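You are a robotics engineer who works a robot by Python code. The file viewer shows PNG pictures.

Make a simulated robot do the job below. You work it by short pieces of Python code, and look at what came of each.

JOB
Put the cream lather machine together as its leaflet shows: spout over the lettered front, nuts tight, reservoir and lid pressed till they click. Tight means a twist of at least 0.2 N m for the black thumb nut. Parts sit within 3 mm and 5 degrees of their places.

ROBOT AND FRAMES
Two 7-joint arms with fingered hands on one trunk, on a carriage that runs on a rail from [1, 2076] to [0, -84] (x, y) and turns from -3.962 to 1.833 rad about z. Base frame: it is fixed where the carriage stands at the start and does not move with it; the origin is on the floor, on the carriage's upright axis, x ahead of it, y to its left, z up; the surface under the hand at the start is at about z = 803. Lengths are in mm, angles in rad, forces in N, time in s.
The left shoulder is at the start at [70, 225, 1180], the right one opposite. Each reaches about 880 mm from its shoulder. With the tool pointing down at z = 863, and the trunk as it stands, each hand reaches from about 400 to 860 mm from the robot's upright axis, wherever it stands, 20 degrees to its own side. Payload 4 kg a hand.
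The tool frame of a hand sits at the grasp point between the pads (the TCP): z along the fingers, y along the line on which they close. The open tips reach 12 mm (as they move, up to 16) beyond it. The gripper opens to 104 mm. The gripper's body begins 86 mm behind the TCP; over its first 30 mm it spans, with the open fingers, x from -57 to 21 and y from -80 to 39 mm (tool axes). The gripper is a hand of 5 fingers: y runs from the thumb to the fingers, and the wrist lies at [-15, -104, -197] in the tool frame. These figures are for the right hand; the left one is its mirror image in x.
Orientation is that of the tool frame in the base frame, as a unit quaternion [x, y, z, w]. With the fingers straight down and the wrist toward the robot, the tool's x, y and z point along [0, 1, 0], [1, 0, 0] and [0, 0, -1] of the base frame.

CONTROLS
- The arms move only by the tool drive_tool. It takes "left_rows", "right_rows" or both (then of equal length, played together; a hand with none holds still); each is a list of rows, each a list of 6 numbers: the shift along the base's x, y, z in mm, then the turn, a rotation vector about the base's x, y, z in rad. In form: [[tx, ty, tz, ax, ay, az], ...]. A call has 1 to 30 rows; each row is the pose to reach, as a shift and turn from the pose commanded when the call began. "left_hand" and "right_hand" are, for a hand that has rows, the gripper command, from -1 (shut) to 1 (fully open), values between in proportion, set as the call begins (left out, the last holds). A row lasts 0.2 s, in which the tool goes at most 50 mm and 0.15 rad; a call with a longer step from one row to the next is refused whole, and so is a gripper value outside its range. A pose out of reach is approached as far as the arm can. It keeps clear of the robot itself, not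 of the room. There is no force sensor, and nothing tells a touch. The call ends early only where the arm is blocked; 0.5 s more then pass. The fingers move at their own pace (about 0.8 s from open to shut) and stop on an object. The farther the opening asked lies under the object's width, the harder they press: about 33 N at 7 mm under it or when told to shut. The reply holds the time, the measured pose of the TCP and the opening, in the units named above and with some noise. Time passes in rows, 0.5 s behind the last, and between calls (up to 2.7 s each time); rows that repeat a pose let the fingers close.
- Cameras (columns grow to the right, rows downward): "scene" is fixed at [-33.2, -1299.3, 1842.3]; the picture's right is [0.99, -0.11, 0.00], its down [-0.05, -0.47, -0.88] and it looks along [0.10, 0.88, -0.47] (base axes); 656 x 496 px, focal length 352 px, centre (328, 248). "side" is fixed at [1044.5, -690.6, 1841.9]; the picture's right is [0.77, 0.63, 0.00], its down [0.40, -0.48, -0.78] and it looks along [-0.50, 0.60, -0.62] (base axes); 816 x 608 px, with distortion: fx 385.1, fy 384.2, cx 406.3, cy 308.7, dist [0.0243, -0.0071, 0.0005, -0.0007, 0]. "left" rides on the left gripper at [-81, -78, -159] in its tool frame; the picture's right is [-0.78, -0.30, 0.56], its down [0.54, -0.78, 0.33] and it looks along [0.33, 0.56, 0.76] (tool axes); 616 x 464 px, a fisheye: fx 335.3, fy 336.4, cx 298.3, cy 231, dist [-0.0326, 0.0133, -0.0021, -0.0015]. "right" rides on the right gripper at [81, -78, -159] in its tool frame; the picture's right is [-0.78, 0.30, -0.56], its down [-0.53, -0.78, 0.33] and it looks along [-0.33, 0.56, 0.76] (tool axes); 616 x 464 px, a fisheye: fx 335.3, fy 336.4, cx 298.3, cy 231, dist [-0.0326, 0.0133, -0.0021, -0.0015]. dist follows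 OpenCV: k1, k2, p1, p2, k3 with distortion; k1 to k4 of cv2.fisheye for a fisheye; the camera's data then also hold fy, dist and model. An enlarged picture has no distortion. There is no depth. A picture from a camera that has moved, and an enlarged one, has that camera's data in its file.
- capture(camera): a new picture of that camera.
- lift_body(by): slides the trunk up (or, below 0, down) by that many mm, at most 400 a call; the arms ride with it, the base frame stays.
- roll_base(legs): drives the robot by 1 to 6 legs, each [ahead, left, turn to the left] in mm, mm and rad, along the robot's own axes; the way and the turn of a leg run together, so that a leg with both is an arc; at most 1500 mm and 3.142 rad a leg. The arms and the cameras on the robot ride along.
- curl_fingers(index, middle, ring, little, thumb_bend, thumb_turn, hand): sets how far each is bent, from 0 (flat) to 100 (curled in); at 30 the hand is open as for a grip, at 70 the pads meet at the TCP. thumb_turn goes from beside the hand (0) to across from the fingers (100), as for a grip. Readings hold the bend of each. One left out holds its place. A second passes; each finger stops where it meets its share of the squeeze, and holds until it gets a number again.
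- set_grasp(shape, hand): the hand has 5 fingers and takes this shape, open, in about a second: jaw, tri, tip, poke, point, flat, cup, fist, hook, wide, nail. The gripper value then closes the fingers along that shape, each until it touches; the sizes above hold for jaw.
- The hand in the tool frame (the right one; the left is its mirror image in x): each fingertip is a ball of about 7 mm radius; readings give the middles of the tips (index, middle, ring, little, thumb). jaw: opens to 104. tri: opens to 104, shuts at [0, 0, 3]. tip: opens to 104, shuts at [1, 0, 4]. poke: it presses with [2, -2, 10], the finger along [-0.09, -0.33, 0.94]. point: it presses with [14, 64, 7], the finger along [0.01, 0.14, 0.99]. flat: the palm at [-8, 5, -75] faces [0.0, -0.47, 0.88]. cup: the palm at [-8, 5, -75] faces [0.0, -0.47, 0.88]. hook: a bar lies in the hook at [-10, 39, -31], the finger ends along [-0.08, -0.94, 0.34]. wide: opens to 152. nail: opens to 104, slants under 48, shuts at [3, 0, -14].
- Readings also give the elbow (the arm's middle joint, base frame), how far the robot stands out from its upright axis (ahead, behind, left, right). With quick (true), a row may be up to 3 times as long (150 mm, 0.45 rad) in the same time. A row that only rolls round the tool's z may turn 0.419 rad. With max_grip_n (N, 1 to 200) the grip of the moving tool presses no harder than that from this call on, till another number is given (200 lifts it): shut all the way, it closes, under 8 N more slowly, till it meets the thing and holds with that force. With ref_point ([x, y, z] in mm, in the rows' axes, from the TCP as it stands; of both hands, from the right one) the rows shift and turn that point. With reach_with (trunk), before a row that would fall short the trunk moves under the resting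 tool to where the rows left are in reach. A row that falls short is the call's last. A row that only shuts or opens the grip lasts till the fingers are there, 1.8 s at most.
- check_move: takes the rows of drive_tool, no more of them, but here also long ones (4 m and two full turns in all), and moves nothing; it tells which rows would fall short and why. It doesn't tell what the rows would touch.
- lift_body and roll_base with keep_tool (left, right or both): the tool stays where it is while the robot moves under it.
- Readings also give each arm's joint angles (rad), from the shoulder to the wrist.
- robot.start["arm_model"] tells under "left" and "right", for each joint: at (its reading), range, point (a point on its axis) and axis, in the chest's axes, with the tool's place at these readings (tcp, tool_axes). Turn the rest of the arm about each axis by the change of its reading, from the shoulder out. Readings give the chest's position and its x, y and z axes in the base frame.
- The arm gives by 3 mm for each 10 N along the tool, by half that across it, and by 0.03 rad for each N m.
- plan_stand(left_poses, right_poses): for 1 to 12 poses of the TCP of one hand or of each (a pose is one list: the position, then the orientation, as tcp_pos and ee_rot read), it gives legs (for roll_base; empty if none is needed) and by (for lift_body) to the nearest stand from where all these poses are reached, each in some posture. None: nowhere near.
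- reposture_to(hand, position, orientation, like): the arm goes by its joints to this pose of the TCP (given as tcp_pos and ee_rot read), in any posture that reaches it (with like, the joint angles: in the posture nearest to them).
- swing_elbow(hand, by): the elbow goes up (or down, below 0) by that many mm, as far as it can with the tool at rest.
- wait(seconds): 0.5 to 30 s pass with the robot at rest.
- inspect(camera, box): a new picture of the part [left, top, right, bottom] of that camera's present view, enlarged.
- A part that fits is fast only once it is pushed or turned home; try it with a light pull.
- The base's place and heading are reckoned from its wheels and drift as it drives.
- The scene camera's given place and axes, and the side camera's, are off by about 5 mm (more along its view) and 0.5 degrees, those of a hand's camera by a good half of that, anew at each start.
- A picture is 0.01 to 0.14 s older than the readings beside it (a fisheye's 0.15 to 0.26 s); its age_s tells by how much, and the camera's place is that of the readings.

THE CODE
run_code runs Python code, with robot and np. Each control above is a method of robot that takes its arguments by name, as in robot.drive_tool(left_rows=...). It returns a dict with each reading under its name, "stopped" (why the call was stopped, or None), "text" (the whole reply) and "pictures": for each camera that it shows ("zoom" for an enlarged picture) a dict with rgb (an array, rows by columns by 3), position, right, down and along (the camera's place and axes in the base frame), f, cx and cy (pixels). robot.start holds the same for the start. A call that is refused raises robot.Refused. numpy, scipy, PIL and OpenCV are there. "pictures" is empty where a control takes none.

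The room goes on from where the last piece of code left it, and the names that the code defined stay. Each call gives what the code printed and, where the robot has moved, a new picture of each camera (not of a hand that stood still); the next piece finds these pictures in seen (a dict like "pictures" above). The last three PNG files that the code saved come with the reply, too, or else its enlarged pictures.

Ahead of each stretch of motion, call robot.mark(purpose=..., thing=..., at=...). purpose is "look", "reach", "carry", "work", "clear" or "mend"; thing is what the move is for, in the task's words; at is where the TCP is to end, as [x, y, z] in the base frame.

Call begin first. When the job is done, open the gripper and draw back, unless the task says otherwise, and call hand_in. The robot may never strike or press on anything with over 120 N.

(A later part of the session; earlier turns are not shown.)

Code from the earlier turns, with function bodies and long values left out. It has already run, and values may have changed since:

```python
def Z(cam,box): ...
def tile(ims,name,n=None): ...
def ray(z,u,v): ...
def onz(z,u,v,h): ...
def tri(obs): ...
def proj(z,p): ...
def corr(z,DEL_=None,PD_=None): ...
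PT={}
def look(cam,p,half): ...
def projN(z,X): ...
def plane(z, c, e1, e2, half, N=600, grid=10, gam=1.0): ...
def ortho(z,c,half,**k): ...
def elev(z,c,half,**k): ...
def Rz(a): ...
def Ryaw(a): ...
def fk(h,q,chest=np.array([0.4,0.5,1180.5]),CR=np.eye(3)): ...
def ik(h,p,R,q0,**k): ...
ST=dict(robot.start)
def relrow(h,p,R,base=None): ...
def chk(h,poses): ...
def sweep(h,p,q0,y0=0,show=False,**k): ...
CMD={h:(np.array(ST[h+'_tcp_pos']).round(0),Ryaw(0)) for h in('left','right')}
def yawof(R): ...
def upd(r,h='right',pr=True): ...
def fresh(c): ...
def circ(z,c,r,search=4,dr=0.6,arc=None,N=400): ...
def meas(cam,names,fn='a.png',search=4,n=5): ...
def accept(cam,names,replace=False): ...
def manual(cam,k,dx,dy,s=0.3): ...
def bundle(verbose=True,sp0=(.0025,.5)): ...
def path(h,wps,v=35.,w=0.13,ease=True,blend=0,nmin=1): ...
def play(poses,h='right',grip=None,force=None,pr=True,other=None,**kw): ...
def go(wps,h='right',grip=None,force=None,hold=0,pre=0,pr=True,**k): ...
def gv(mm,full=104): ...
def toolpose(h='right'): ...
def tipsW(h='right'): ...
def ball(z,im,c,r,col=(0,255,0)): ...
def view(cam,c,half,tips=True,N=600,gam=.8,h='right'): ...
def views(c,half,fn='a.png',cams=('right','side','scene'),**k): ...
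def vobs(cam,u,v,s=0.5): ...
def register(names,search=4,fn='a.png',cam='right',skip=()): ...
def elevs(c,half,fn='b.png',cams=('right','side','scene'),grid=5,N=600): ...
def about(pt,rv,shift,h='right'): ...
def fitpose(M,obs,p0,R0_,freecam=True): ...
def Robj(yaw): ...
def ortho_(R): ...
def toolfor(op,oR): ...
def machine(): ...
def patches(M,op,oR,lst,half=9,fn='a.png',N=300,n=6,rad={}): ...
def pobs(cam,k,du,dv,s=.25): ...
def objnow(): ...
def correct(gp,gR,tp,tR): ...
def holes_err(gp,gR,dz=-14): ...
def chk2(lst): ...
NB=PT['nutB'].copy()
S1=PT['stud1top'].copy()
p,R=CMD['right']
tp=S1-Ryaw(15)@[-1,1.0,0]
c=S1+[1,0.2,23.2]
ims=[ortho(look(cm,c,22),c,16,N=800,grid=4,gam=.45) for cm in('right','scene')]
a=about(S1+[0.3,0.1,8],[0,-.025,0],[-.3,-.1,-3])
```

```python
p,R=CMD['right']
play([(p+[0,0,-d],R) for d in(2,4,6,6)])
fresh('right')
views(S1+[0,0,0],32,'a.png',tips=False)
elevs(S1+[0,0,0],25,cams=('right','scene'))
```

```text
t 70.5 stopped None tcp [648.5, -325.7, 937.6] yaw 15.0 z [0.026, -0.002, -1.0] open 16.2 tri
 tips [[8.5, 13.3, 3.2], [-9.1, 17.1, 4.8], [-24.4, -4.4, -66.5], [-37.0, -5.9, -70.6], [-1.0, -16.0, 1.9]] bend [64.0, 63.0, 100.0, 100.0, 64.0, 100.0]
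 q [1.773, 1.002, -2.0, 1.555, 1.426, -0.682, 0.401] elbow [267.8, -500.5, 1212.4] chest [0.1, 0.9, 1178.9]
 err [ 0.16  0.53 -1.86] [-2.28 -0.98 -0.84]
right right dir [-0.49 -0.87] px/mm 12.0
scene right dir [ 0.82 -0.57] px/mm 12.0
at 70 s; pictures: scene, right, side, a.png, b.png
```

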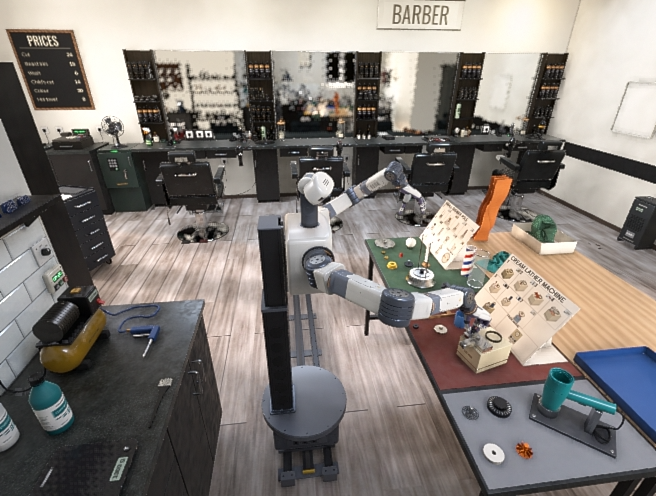

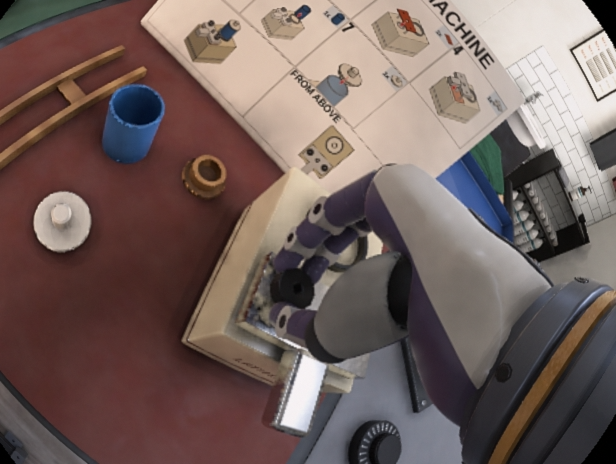

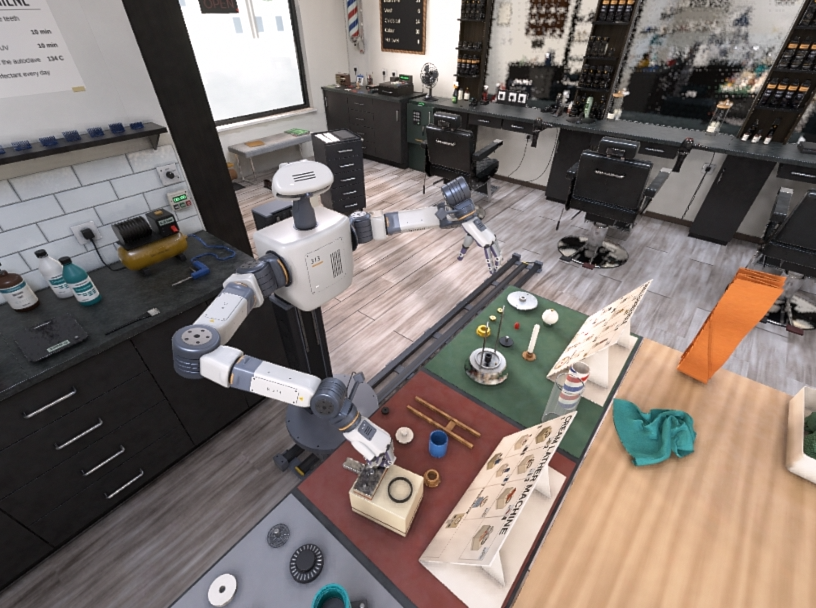

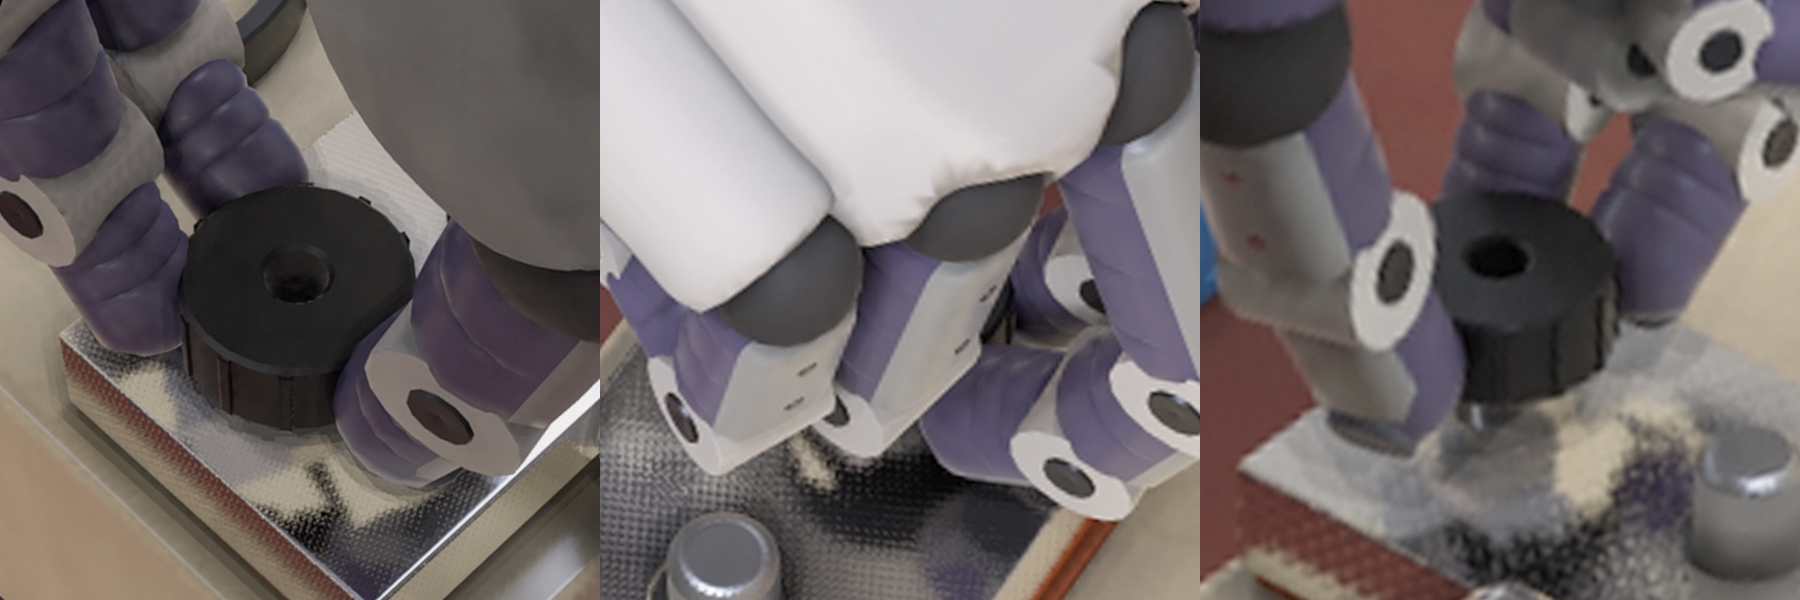

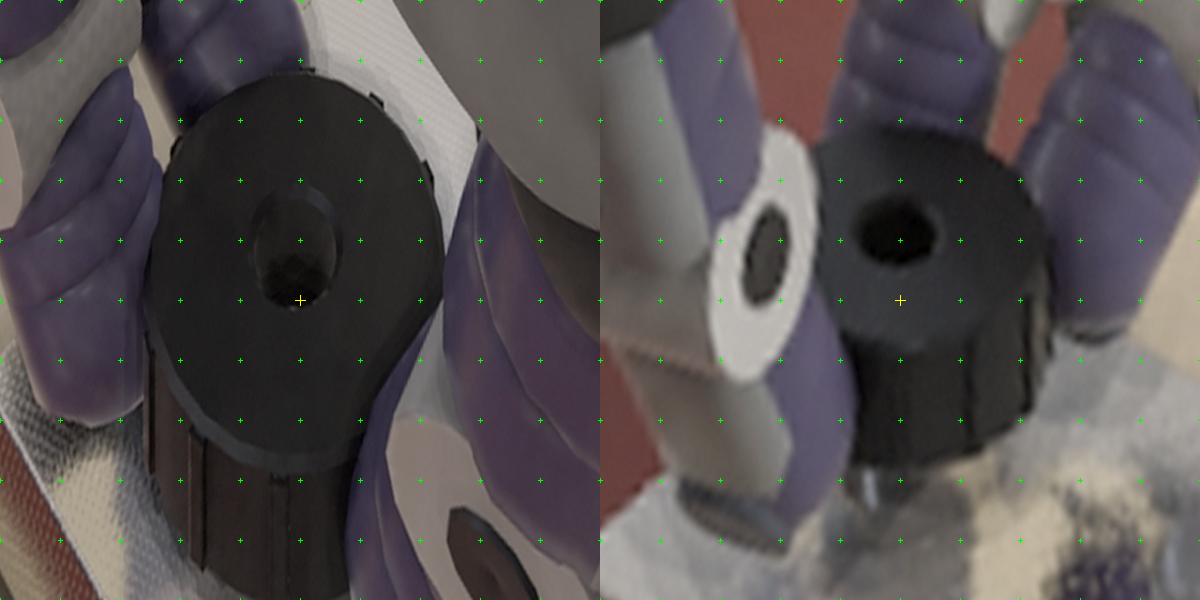

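```python
NA=PT['nutA'].copy()
tile([view('side',NB+[0,0,-10],25,tips=False,gam=.5),view('scene',NB+[0,0,-10],25,tips=False,gam=.5),view('scene',NA+[0,0,-8],25,tips=False,gam=.45),view('scene',S1+[0,0,-8],18,tips=False,gam=.45)],'a.png',2)
```

```text
at 70 s; pictures: a.png
```

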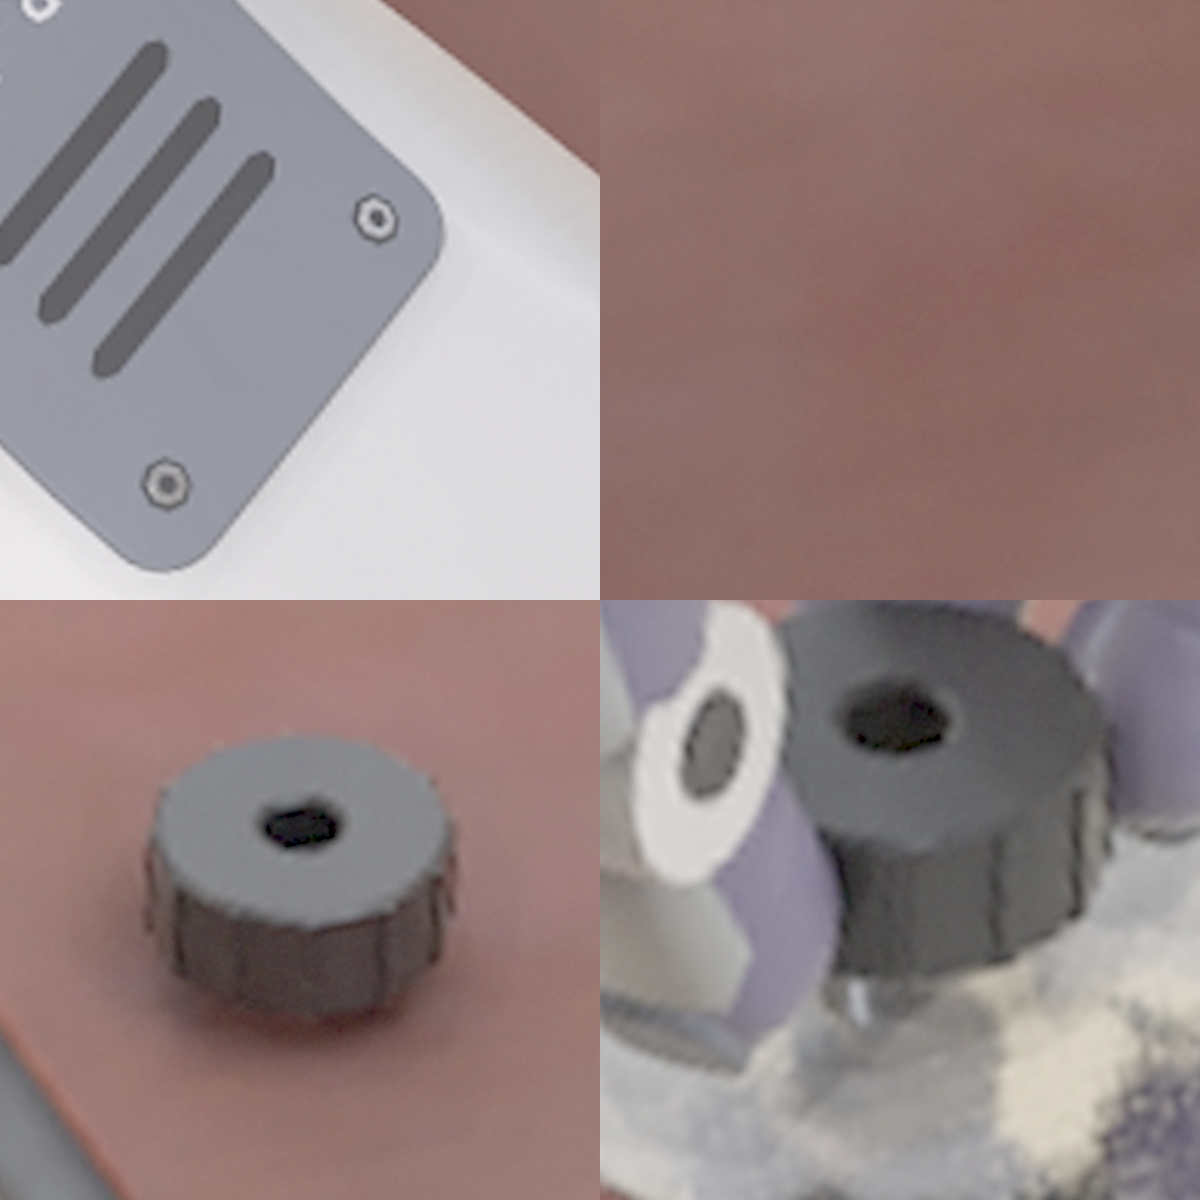

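```python
p,R=CMD['right']
play([(p+[0,0,-d],R) for d in(2,4,4)])
fresh('right')
elevs(S1+[0,0,0],25,cams=('right','scene'))
```

```text
t 71.1 stopped None tcp [648.3, -325.4, 938.2] yaw 14.9 z [0.029, -0.005, -1.0] open 16.0 tri
 tips [[8.5, 13.3, 3.2], [-9.1, 16.4, 2.6], [-24.4, -4.4, -66.5], [-37.0, -5.9, -70.6], [-1.0, -16.0, 1.9]] bend [64.0, 63.0, 100.0, 100.0, 64.0, 100.0]
 q [1.77, 1.002, -1.998, 1.553, 1.422, -0.675, 0.401] elbow [267.8, -500.5, 1212.4] chest [-0.5, -0.5, 1180.0]
 err [-0.04  0.83  2.74] [-4.69 -4.13 -2.45]
right right dir [-0.49 -0.87] px/mm 12.0
scene right dir [ 0.82 -0.57] px/mm 12.0
at 71 s; pictures: scene, side, b.png
```

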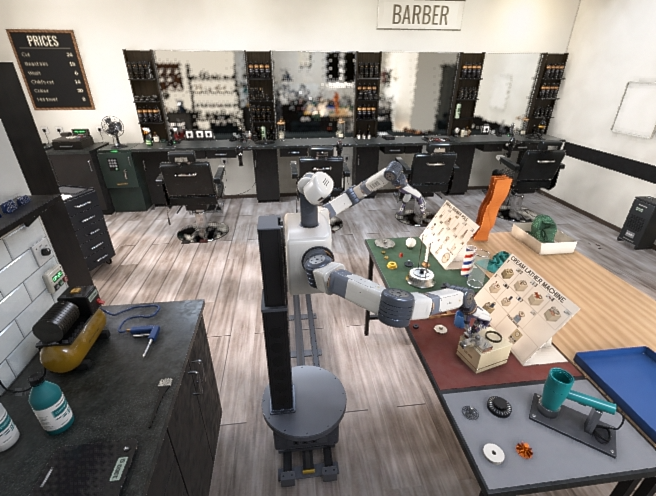

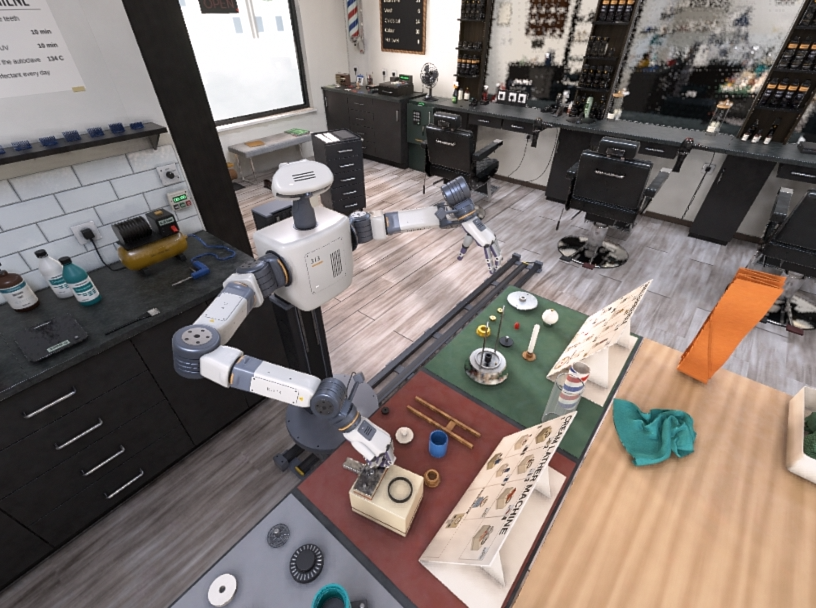

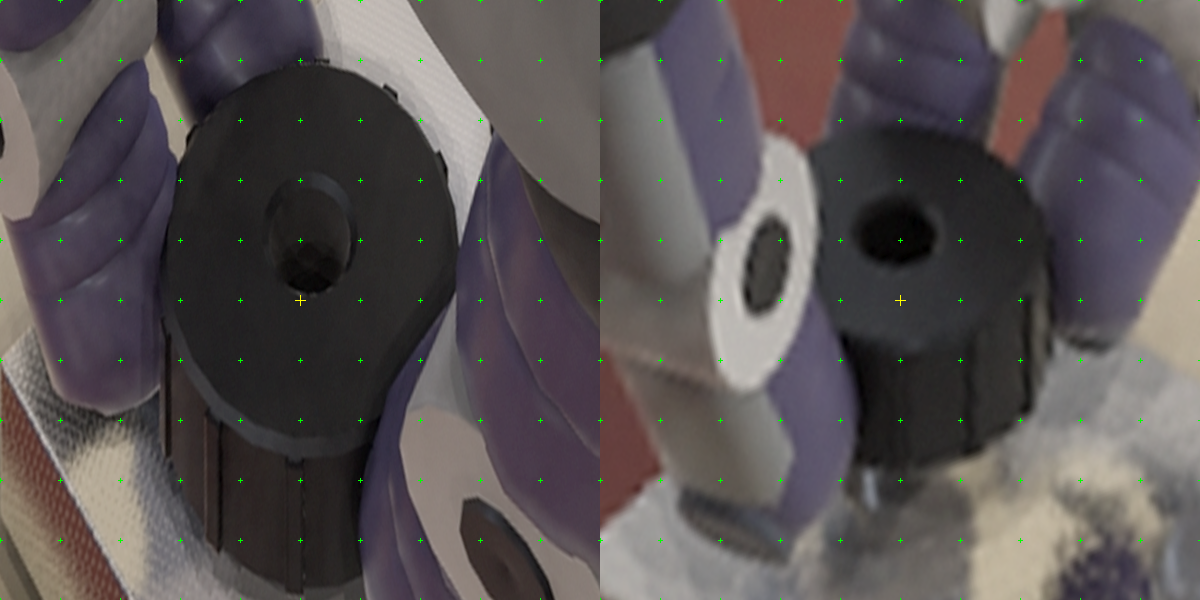

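```python
def arc(axis,deg,dz=0,step=.14,start=None,ease=True):
    p,R=start or CMD['right']; L=abs(np.radians(deg))/step
    n=int(np.ceil(L+(1 if ease else 0))); wt=np.ones(n)
    if ease and n>=3: wt[0]=.6;wt[-1]=.5
    s=np.cumsum(wt)/wt.sum(); c=np.array([axis[0],axis[1],0.])
    return [(c+Rz(deg*x)@(p-c)+[0,0,dz*x],Rz(deg*x)@R) for x in s]
def nutview(S,fn='b.png',zt=939):
    fresh('right'); c=np.array([S[0],S[1],zt])
    tile([ortho(look('right',c,30),c,22,N=600,grid=0,gam=.45),elev(look('scene',S,32),S,25,N=600,grid=5,gam=.6),elev(look('side',S,32),S,25,N=600,grid=5,gam=.6)],fn)
def bodycheck():
    z=look('side',PT['ring'],36); p,rr,im=circ(z,PT['ring'],26.6,4); print('ring shift (side)',(p-PT['ring'])[:2],rr)
robot.mark(purpose='work',thing='black thumb nut',at=[S1[0],S1[1],936])
ps=arc(S1,-120,dz=0.0); play(ps+[ps[-1]])
nutview(S1); bodycheck()
```

```text
t 74.8 stopped None tcp [651.5, -325.6, 937.6] yaw -105.3 z [-0.015, -0.022, -1.0] open 16.7 tri
 tips [[8.5, 13.3, 3.2], [-9.1, 16.4, 2.6], [-24.4, -4.4, -66.5], [-37.0, -5.9, -70.6], [-1.0, -16.0, 1.9]] bend [65.0, 63.0, 100.0, 100.0, 64.0, 100.0]
 q [1.642, 0.44, -1.915, 0.99, 1.33, -1.833, 2.335] elbow [385.6, -352.5, 1198.4] chest [0.5, -0.7, 1182.4]
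 err [-0.19 -0.09  2.14] [-0.61  2.48 -5.04]
ring shift (side) [0.1 0.1] 26.6
at 75 s; pictures: scene, right, side, b.png
```

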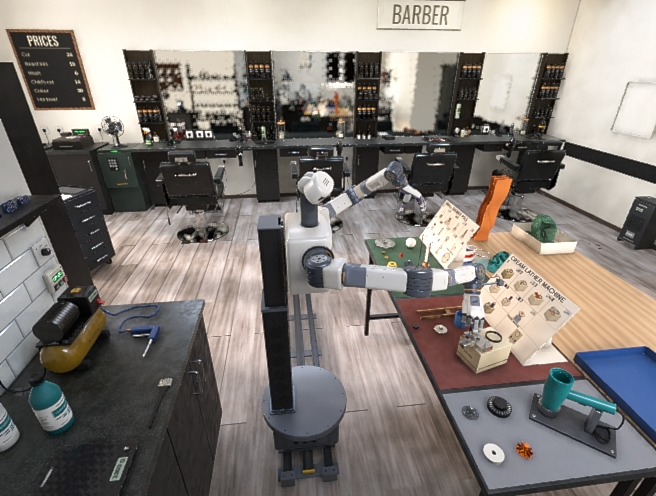

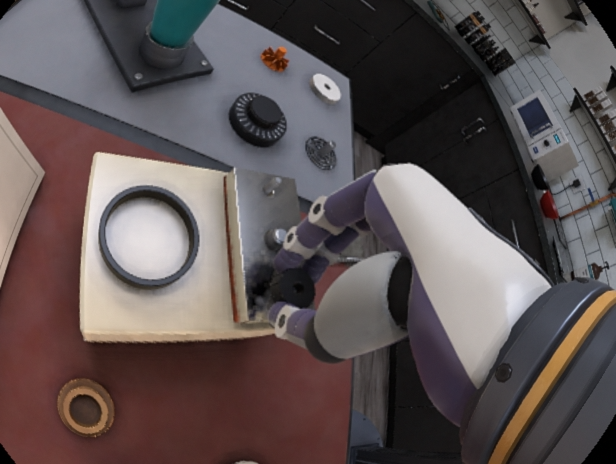

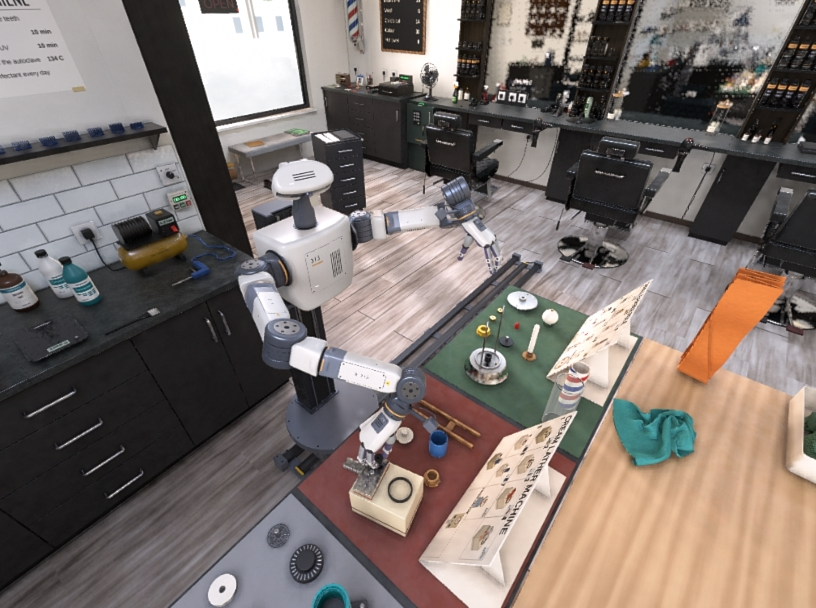

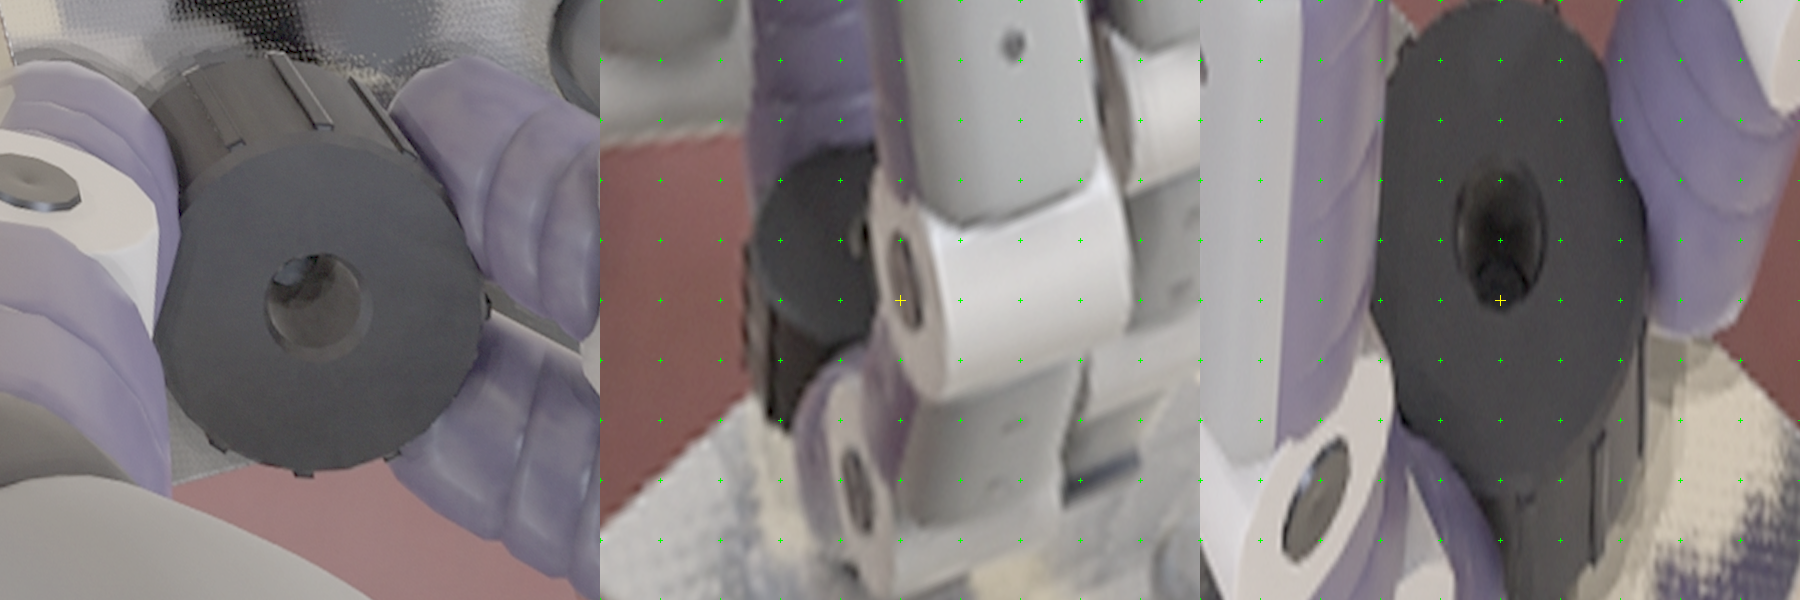

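```python
def regrip(S,deg,zt,op=26,force=12,lift=6):
    p,R=CMD['right']; st=(np.array([p[0],p[1],zt+1.5]),R)
    ps=arc(S,deg,start=st); n=len(ps)
    ps=[(q+[0,0,(lift-1.5)*min(1,(i+1)/2,(n-1-i)/2)-1.5*(i==n-1)],Q) for i,(q,Q) in enumerate(ps)]
    play([st,st]+ps,grip=gv(op),pr=False)
    print('back at',ST['right_tcp_pos'],'yaw %.1f'%yawof(toolpose()[1]),'open',ST['right_opening'])
    play([CMD['right']],grip=-1,force=force)
regrip(S1,180,937.3)
nutview(S1,'a.png',zt=940)
ps=arc(S1,-135,dz=-2.0); play(ps+[ps[-1]])
nutview(S1,zt=939); bodycheck()
```

```text
back at [647.1, -328.3, 937.9] yaw 75.2 open 24.0
t 82.3 stopped None tcp [647.3, -328.1, 937.8] yaw 75.2 z [0.014, 0.026, -1.0] open 16.5 tri
 tips [[8.2, 14.1, 4.3], [-8.7, 16.6, 4.2], [-24.2, -6.4, -63.2], [-36.5, -7.3, -70.3], [0.3, -16.0, 3.1]] bend [64.0, 63.0, 100.0, 100.0, 63.0, 100.0]
 q [1.499, 0.822, -1.611, 0.955, 2.239, -1.243, -1.328] elbow [313.3, -457.7, 1163.4] chest [0.1, -0.5, 1181.8]
 err [-1.45  0.06  0.5 ] [ 4.8  -1.11  2.93]
t 86.3 stopped None tcp [650.6, -325.9, 936.3] yaw -60.0 z [0.006, -0.021, -1.0] open 17.3 tri
 tips [[9.3, 13.5, 3.9], [-9.3, 16.3, 2.3], [-24.1, -3.9, -66.2], [-37.1, -5.7, -70.0], [0.2, -15.8, 1.8]] bend [65.0, 63.0, 100.0, 100.0, 63.0, 100.0]
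 q [1.775, 0.682, -2.04, 1.471, 1.114, -1.443, 1.918] elbow [340.4, -425.1, 1227.9] chest [-0.4, 0.1, 1180.5]
 err [ 0.28 -1.04  1.  ] [2.9  0.78 0.31]
ring shift (side) [0.1 0.1] 26.6
at 86 s; pictures: scene, right, side, a.png, b.png
```

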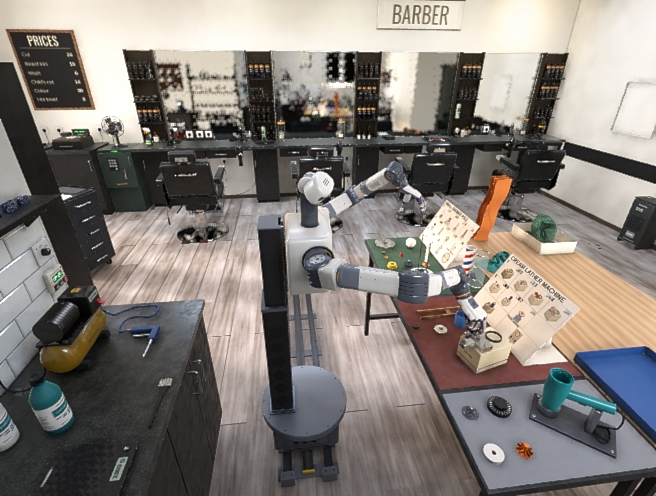

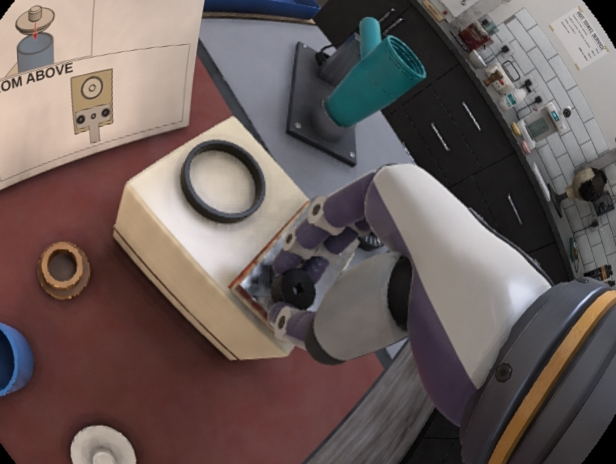

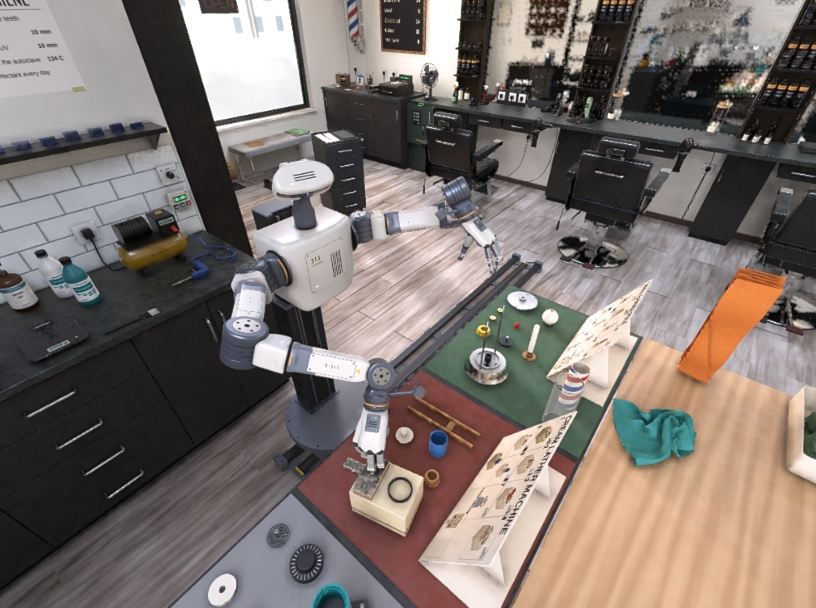

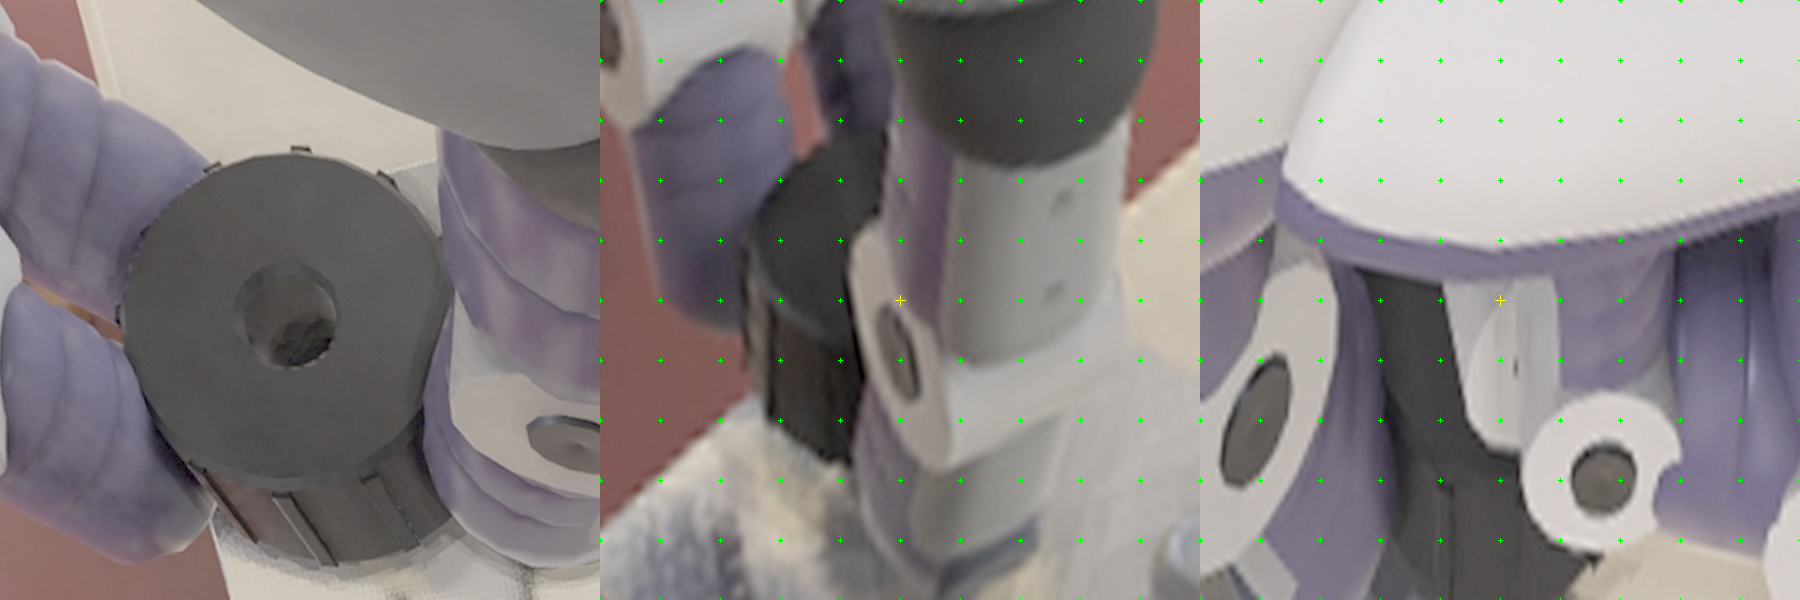

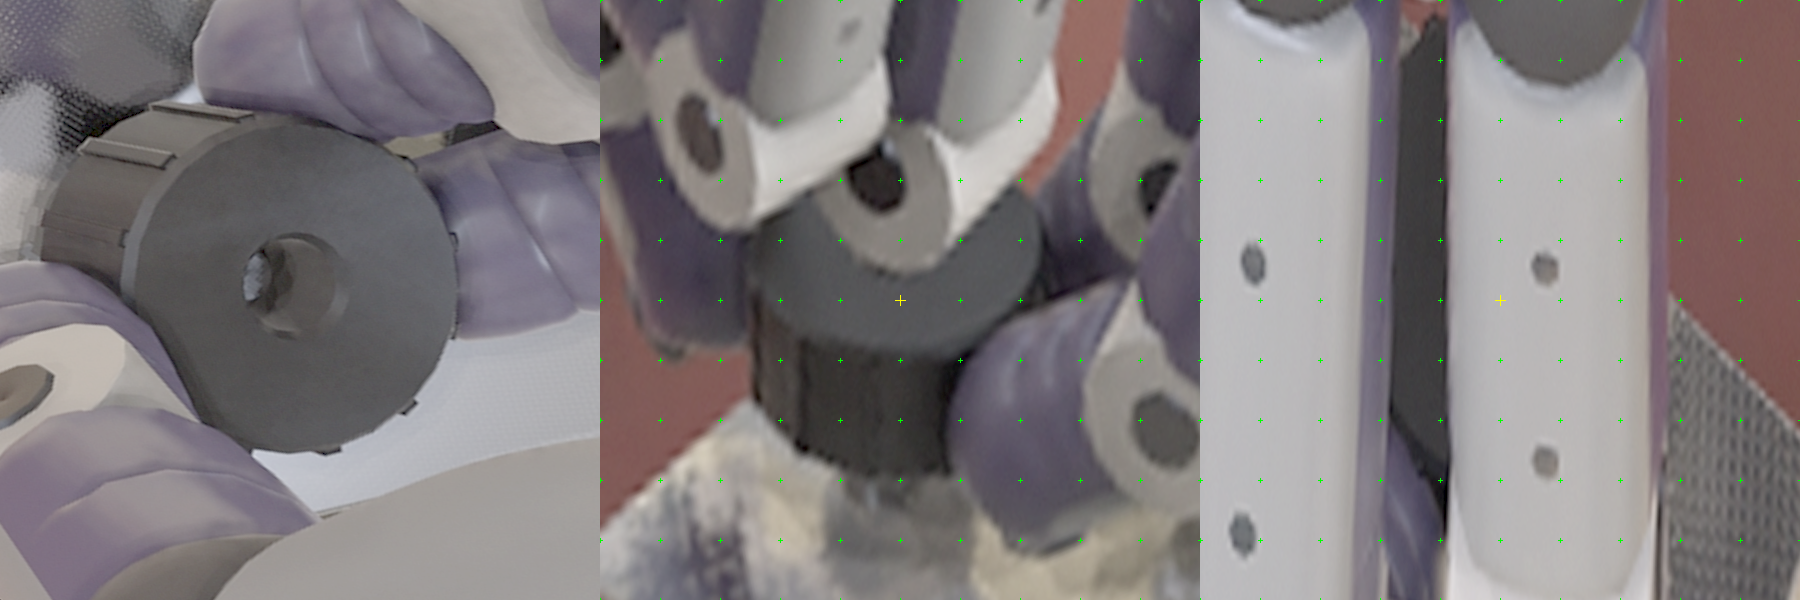

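```python
ps=arc(S1,-45,dz=-.3); play(ps+[ps[-1]])
nutview(S1,zt=939); bodycheck()
```

```text
t 88.2 stopped None tcp [650.7, -326.2, 936.0] yaw -104.9 z [-0.009, -0.021, -1.0] open 16.9 tri
 tips [[9.3, 13.5, 3.9], [-9.3, 16.3, 2.3], [-24.1, -3.9, -66.2], [-37.1, -5.7, -70.0], [-1.1, -16.0, 3.7]] bend [66.0, 63.0, 100.0, 100.0, 63.0, 100.0]
 q [1.679, 0.438, -1.988, 1.004, 1.389, -1.794, 2.347] elbow [384.3, -352.0, 1204.3] chest [0.2, 0.7, 1179.5]
 err [-0.99 -0.69  1.  ] [ 0.62 -3.67  0.96]
ring shift (side) [0.1 0.1] 26.6
at 88 s; pictures: scene, right, side, b.png
```

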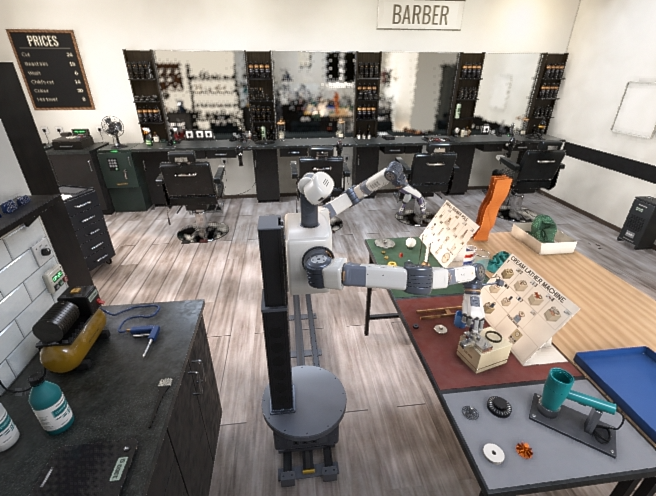

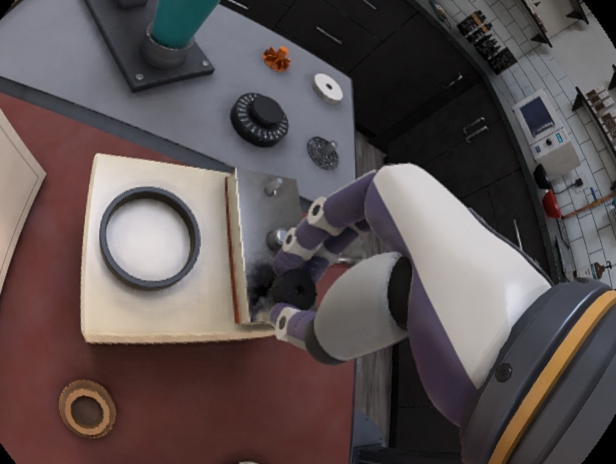

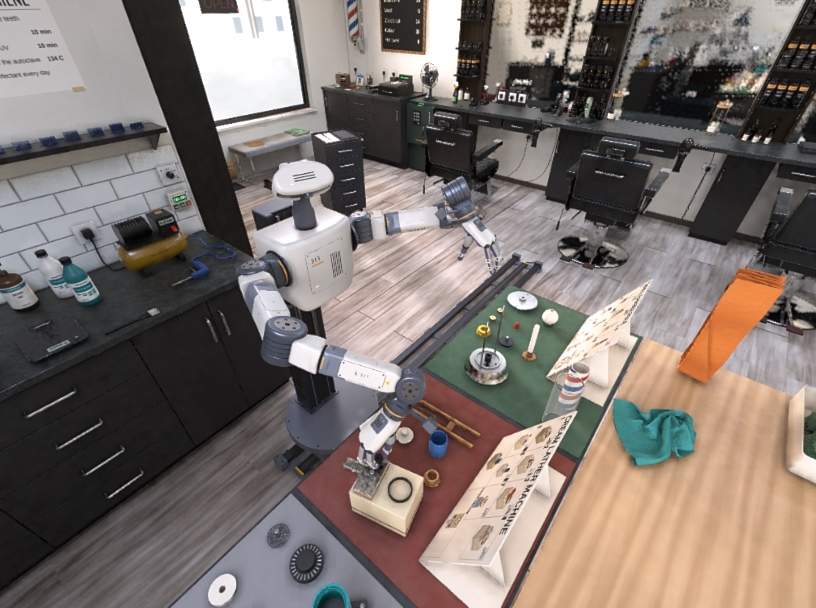

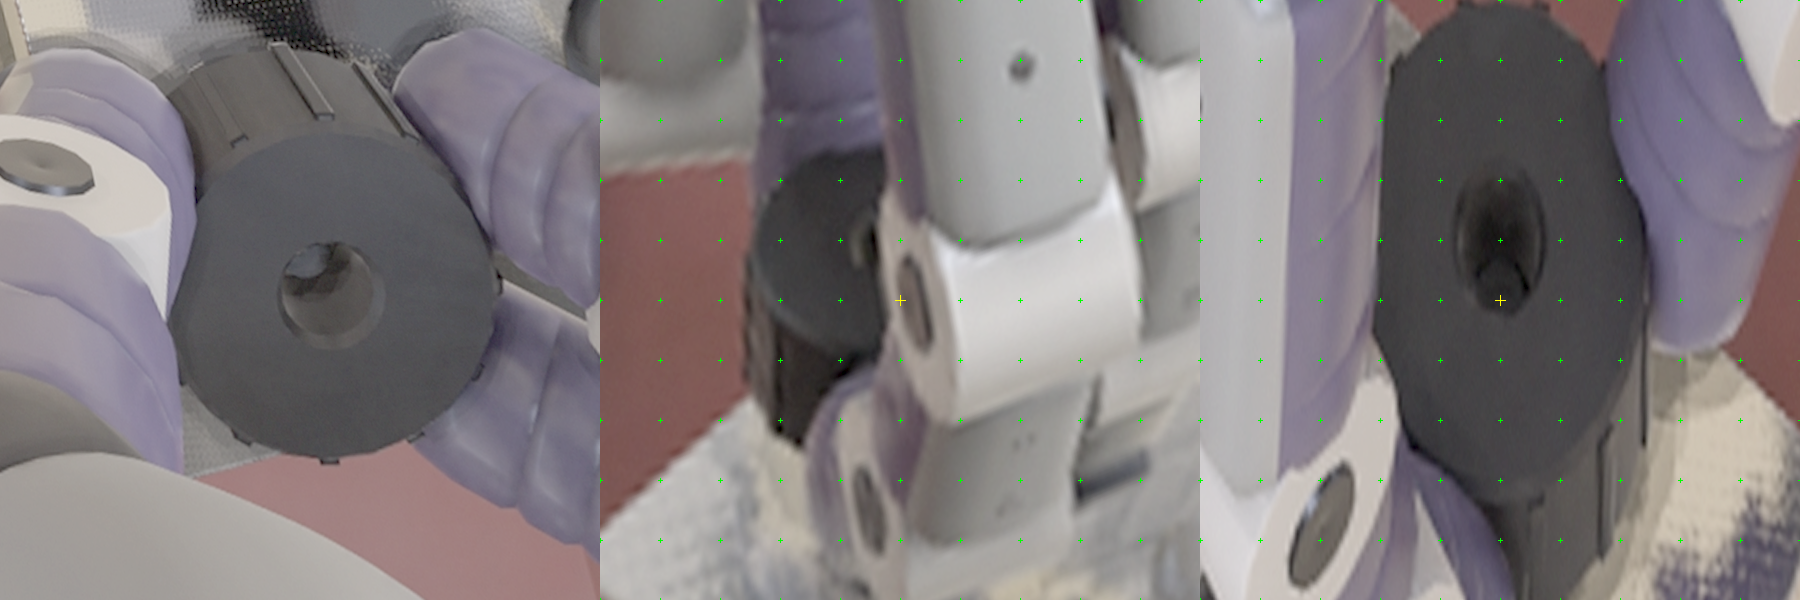

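```python
OFF=np.array([-.3,1.2,0])
def npose(S,yaw,z): 
    R=Ryaw(yaw); p=np.array([S[0],S[1],0.])-R@OFF; p[2]=z; return (p,R)
def yaws(y0,y1,step):
    n=int(np.ceil(abs(np.radians(y1-y0))/step+.6)); wt=np.ones(n)
    if n>=3: wt[0]=.7;wt[-1]=.7
    return y0+(y1-y0)*np.cumsum(wt)/wt.sum()
def back(S,y1,z,op=26,force=8,lift=6):
    p,R=CMD['right']; y0=yawof(R); st=(np.array([p[0],p[1],z+1.2]),R)
    ys=yaws(y0,y1,.142); n=len(ys)
    ps=[npose(S,y,z+lift*min(1,(i+1)/2,(n-1-i)/2)) for i,y in enumerate(ys)]
    play([st,st]+ps,grip=gv(op),pr=False)
    play([CMD['right']],grip=-1,force=force,pr=False)
def turn(S,y1,z,step=.14):
    y0=yawof(CMD['right'][1]); z0=CMD['right'][0][2]; ys=yaws(y0,y1,step)
    ps=[npose(S,y,z0+(z-z0)*(y-y0)/(y1-y0)) for y in ys]; play(ps+[ps[-1]],pr=False)
    print('t',ST['t'],'turned to %.1f'%yawof(toolpose()[1]),'err',np.array(ST['right_tcp_pos'])-CMD['right'][0],'open',ST['right_opening'],ST['right_fingertips'][0],ST['right_fingertips'][1],ST['right_fingertips'][4],'q',ST['right_joint angles'])
def handview(S,zt,N=500):
    fresh('right'); c=np.array([S[0],S[1],zt]); R=toolpose()[1]
    y=yawof(R); Q=Ryaw(y)
    return plane(look('right',c,28),c,-Q[:,0],Q[:,1],19,N=N,grid=0,gam=.45)
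def sideview(S,N=500): return elev(look('side',S,32),S,25,N=N,grid=5,gam=.6)
back(S1,85,936.8); a=handview(S1,939.5)
turn(S1,-105,935.6); b=handview(S1,939); c=sideview(S1,600)[50:550,50:550]; bodycheck()
tile([a,b,c],'a.png')
```

```text
t 100.7 turned to -105.1 err [ 0.38 -0.35  0.3 ] open 18.8 [7.6, 14.8, 3.8] [-8.8, 15.7, 3.4] [0.0, -16.8, 2.5] q [1.714, 0.445, -2.04, 1.023, 1.449, -1.758, 2.356]
ring shift (side) [0.1 0.1] 26.6
at 101 s; pictures: scene, side, a.png
```

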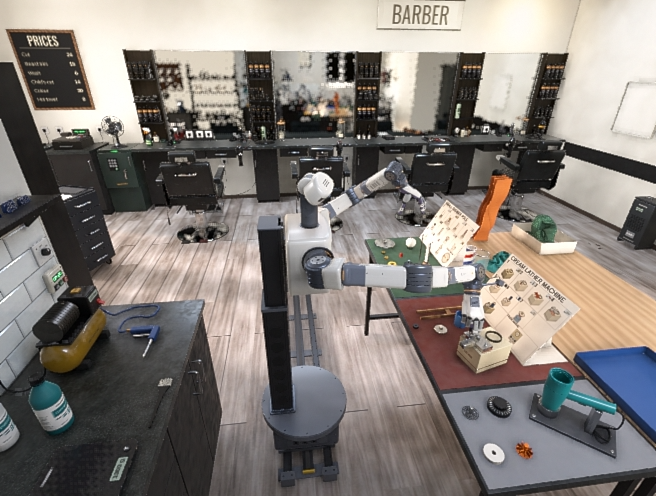

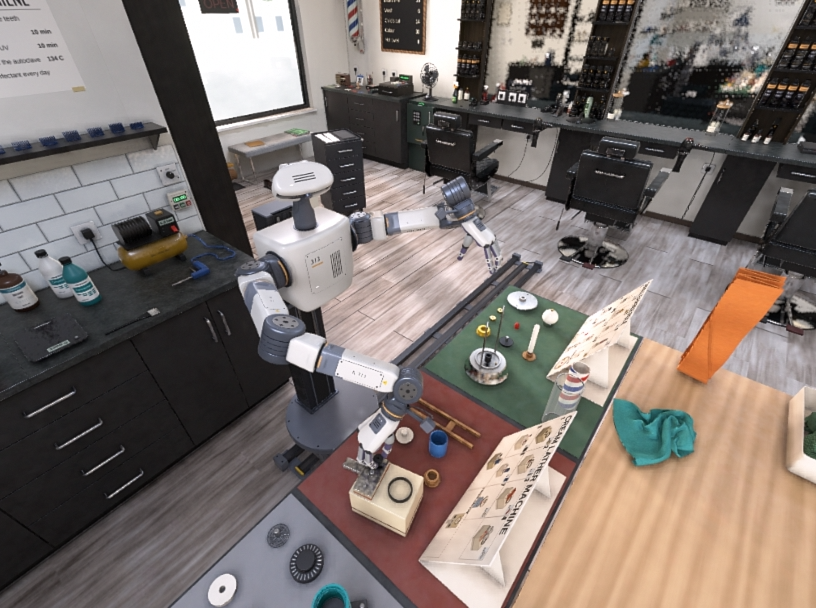

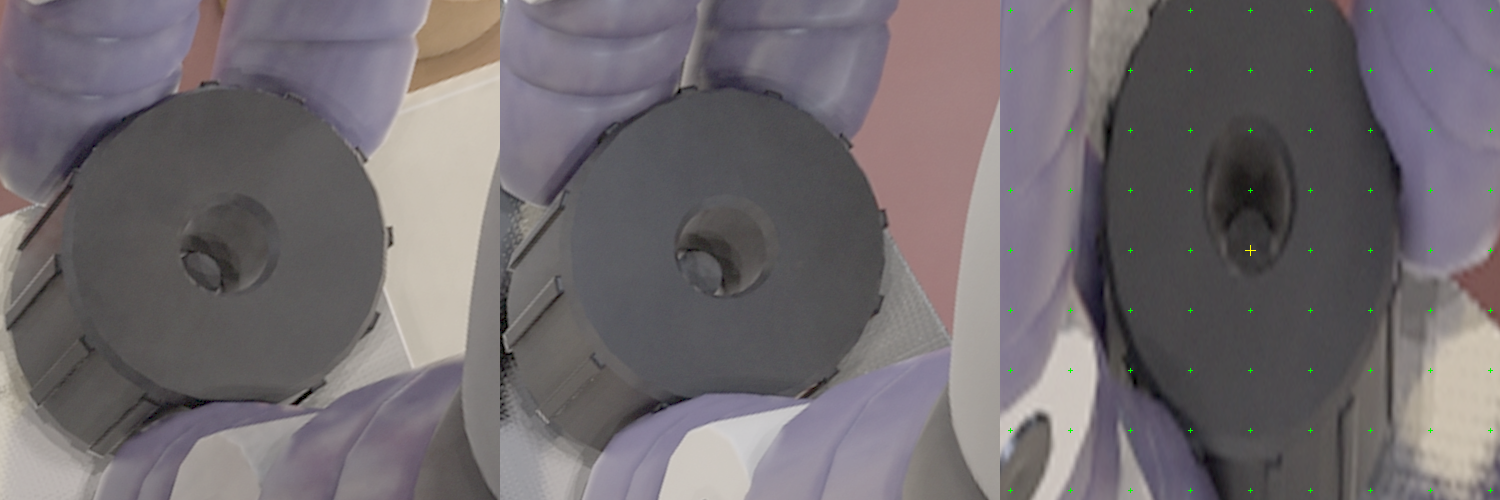

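```python
def bodycheck():
    z=look('side',PT['ring'],36); p,rr,im=circ(z,PT['ring'],26.6,4); d=(p-PT['ring'])[:2]; print('ring shift (side)',d); return np.linalg.norm(d)
def stroke(S,z,y1=85,y2=-110,zt=939,force=8):
    back(S,y1,z+.3,force=force); a=handview(S,zt)
    turn(S,y2,z-.8); b=handview(S,zt); c=sideview(S,600)[50:550,50:550]
    return [a,b,c],bodycheck()
ims=[]
for z in(936.0,935.4):
    i,d=stroke(S1,z); ims+=i
    if d>1: break
tile(ims,'a.png',3)
```

```text
t 113.0 turned to -110.0 err [-0.91  0.01  1.3 ] open 16.5 [8.8, 16.6, 4.8] [-8.9, 15.7, 3.4] [-0.7, -17.2, 3.2] q [1.691, 0.417, -2.025, 0.956, 1.47, -1.794, 2.4]
ring shift (side) [0.1 0.1]
t 125.6 turned to -110.3 err [-1.01 -0.89  0.2 ] open 17.7 [8.3, 15.9, 3.0] [-9.1, 14.6, 4.5] [-1.3, -16.9, 2.9] q [1.703, 0.414, -2.061, 0.963, 1.496, -1.777, 2.41]
ring shift (side) [0.1  0.05]
at 126 s; pictures: scene, right, side, a.png
```

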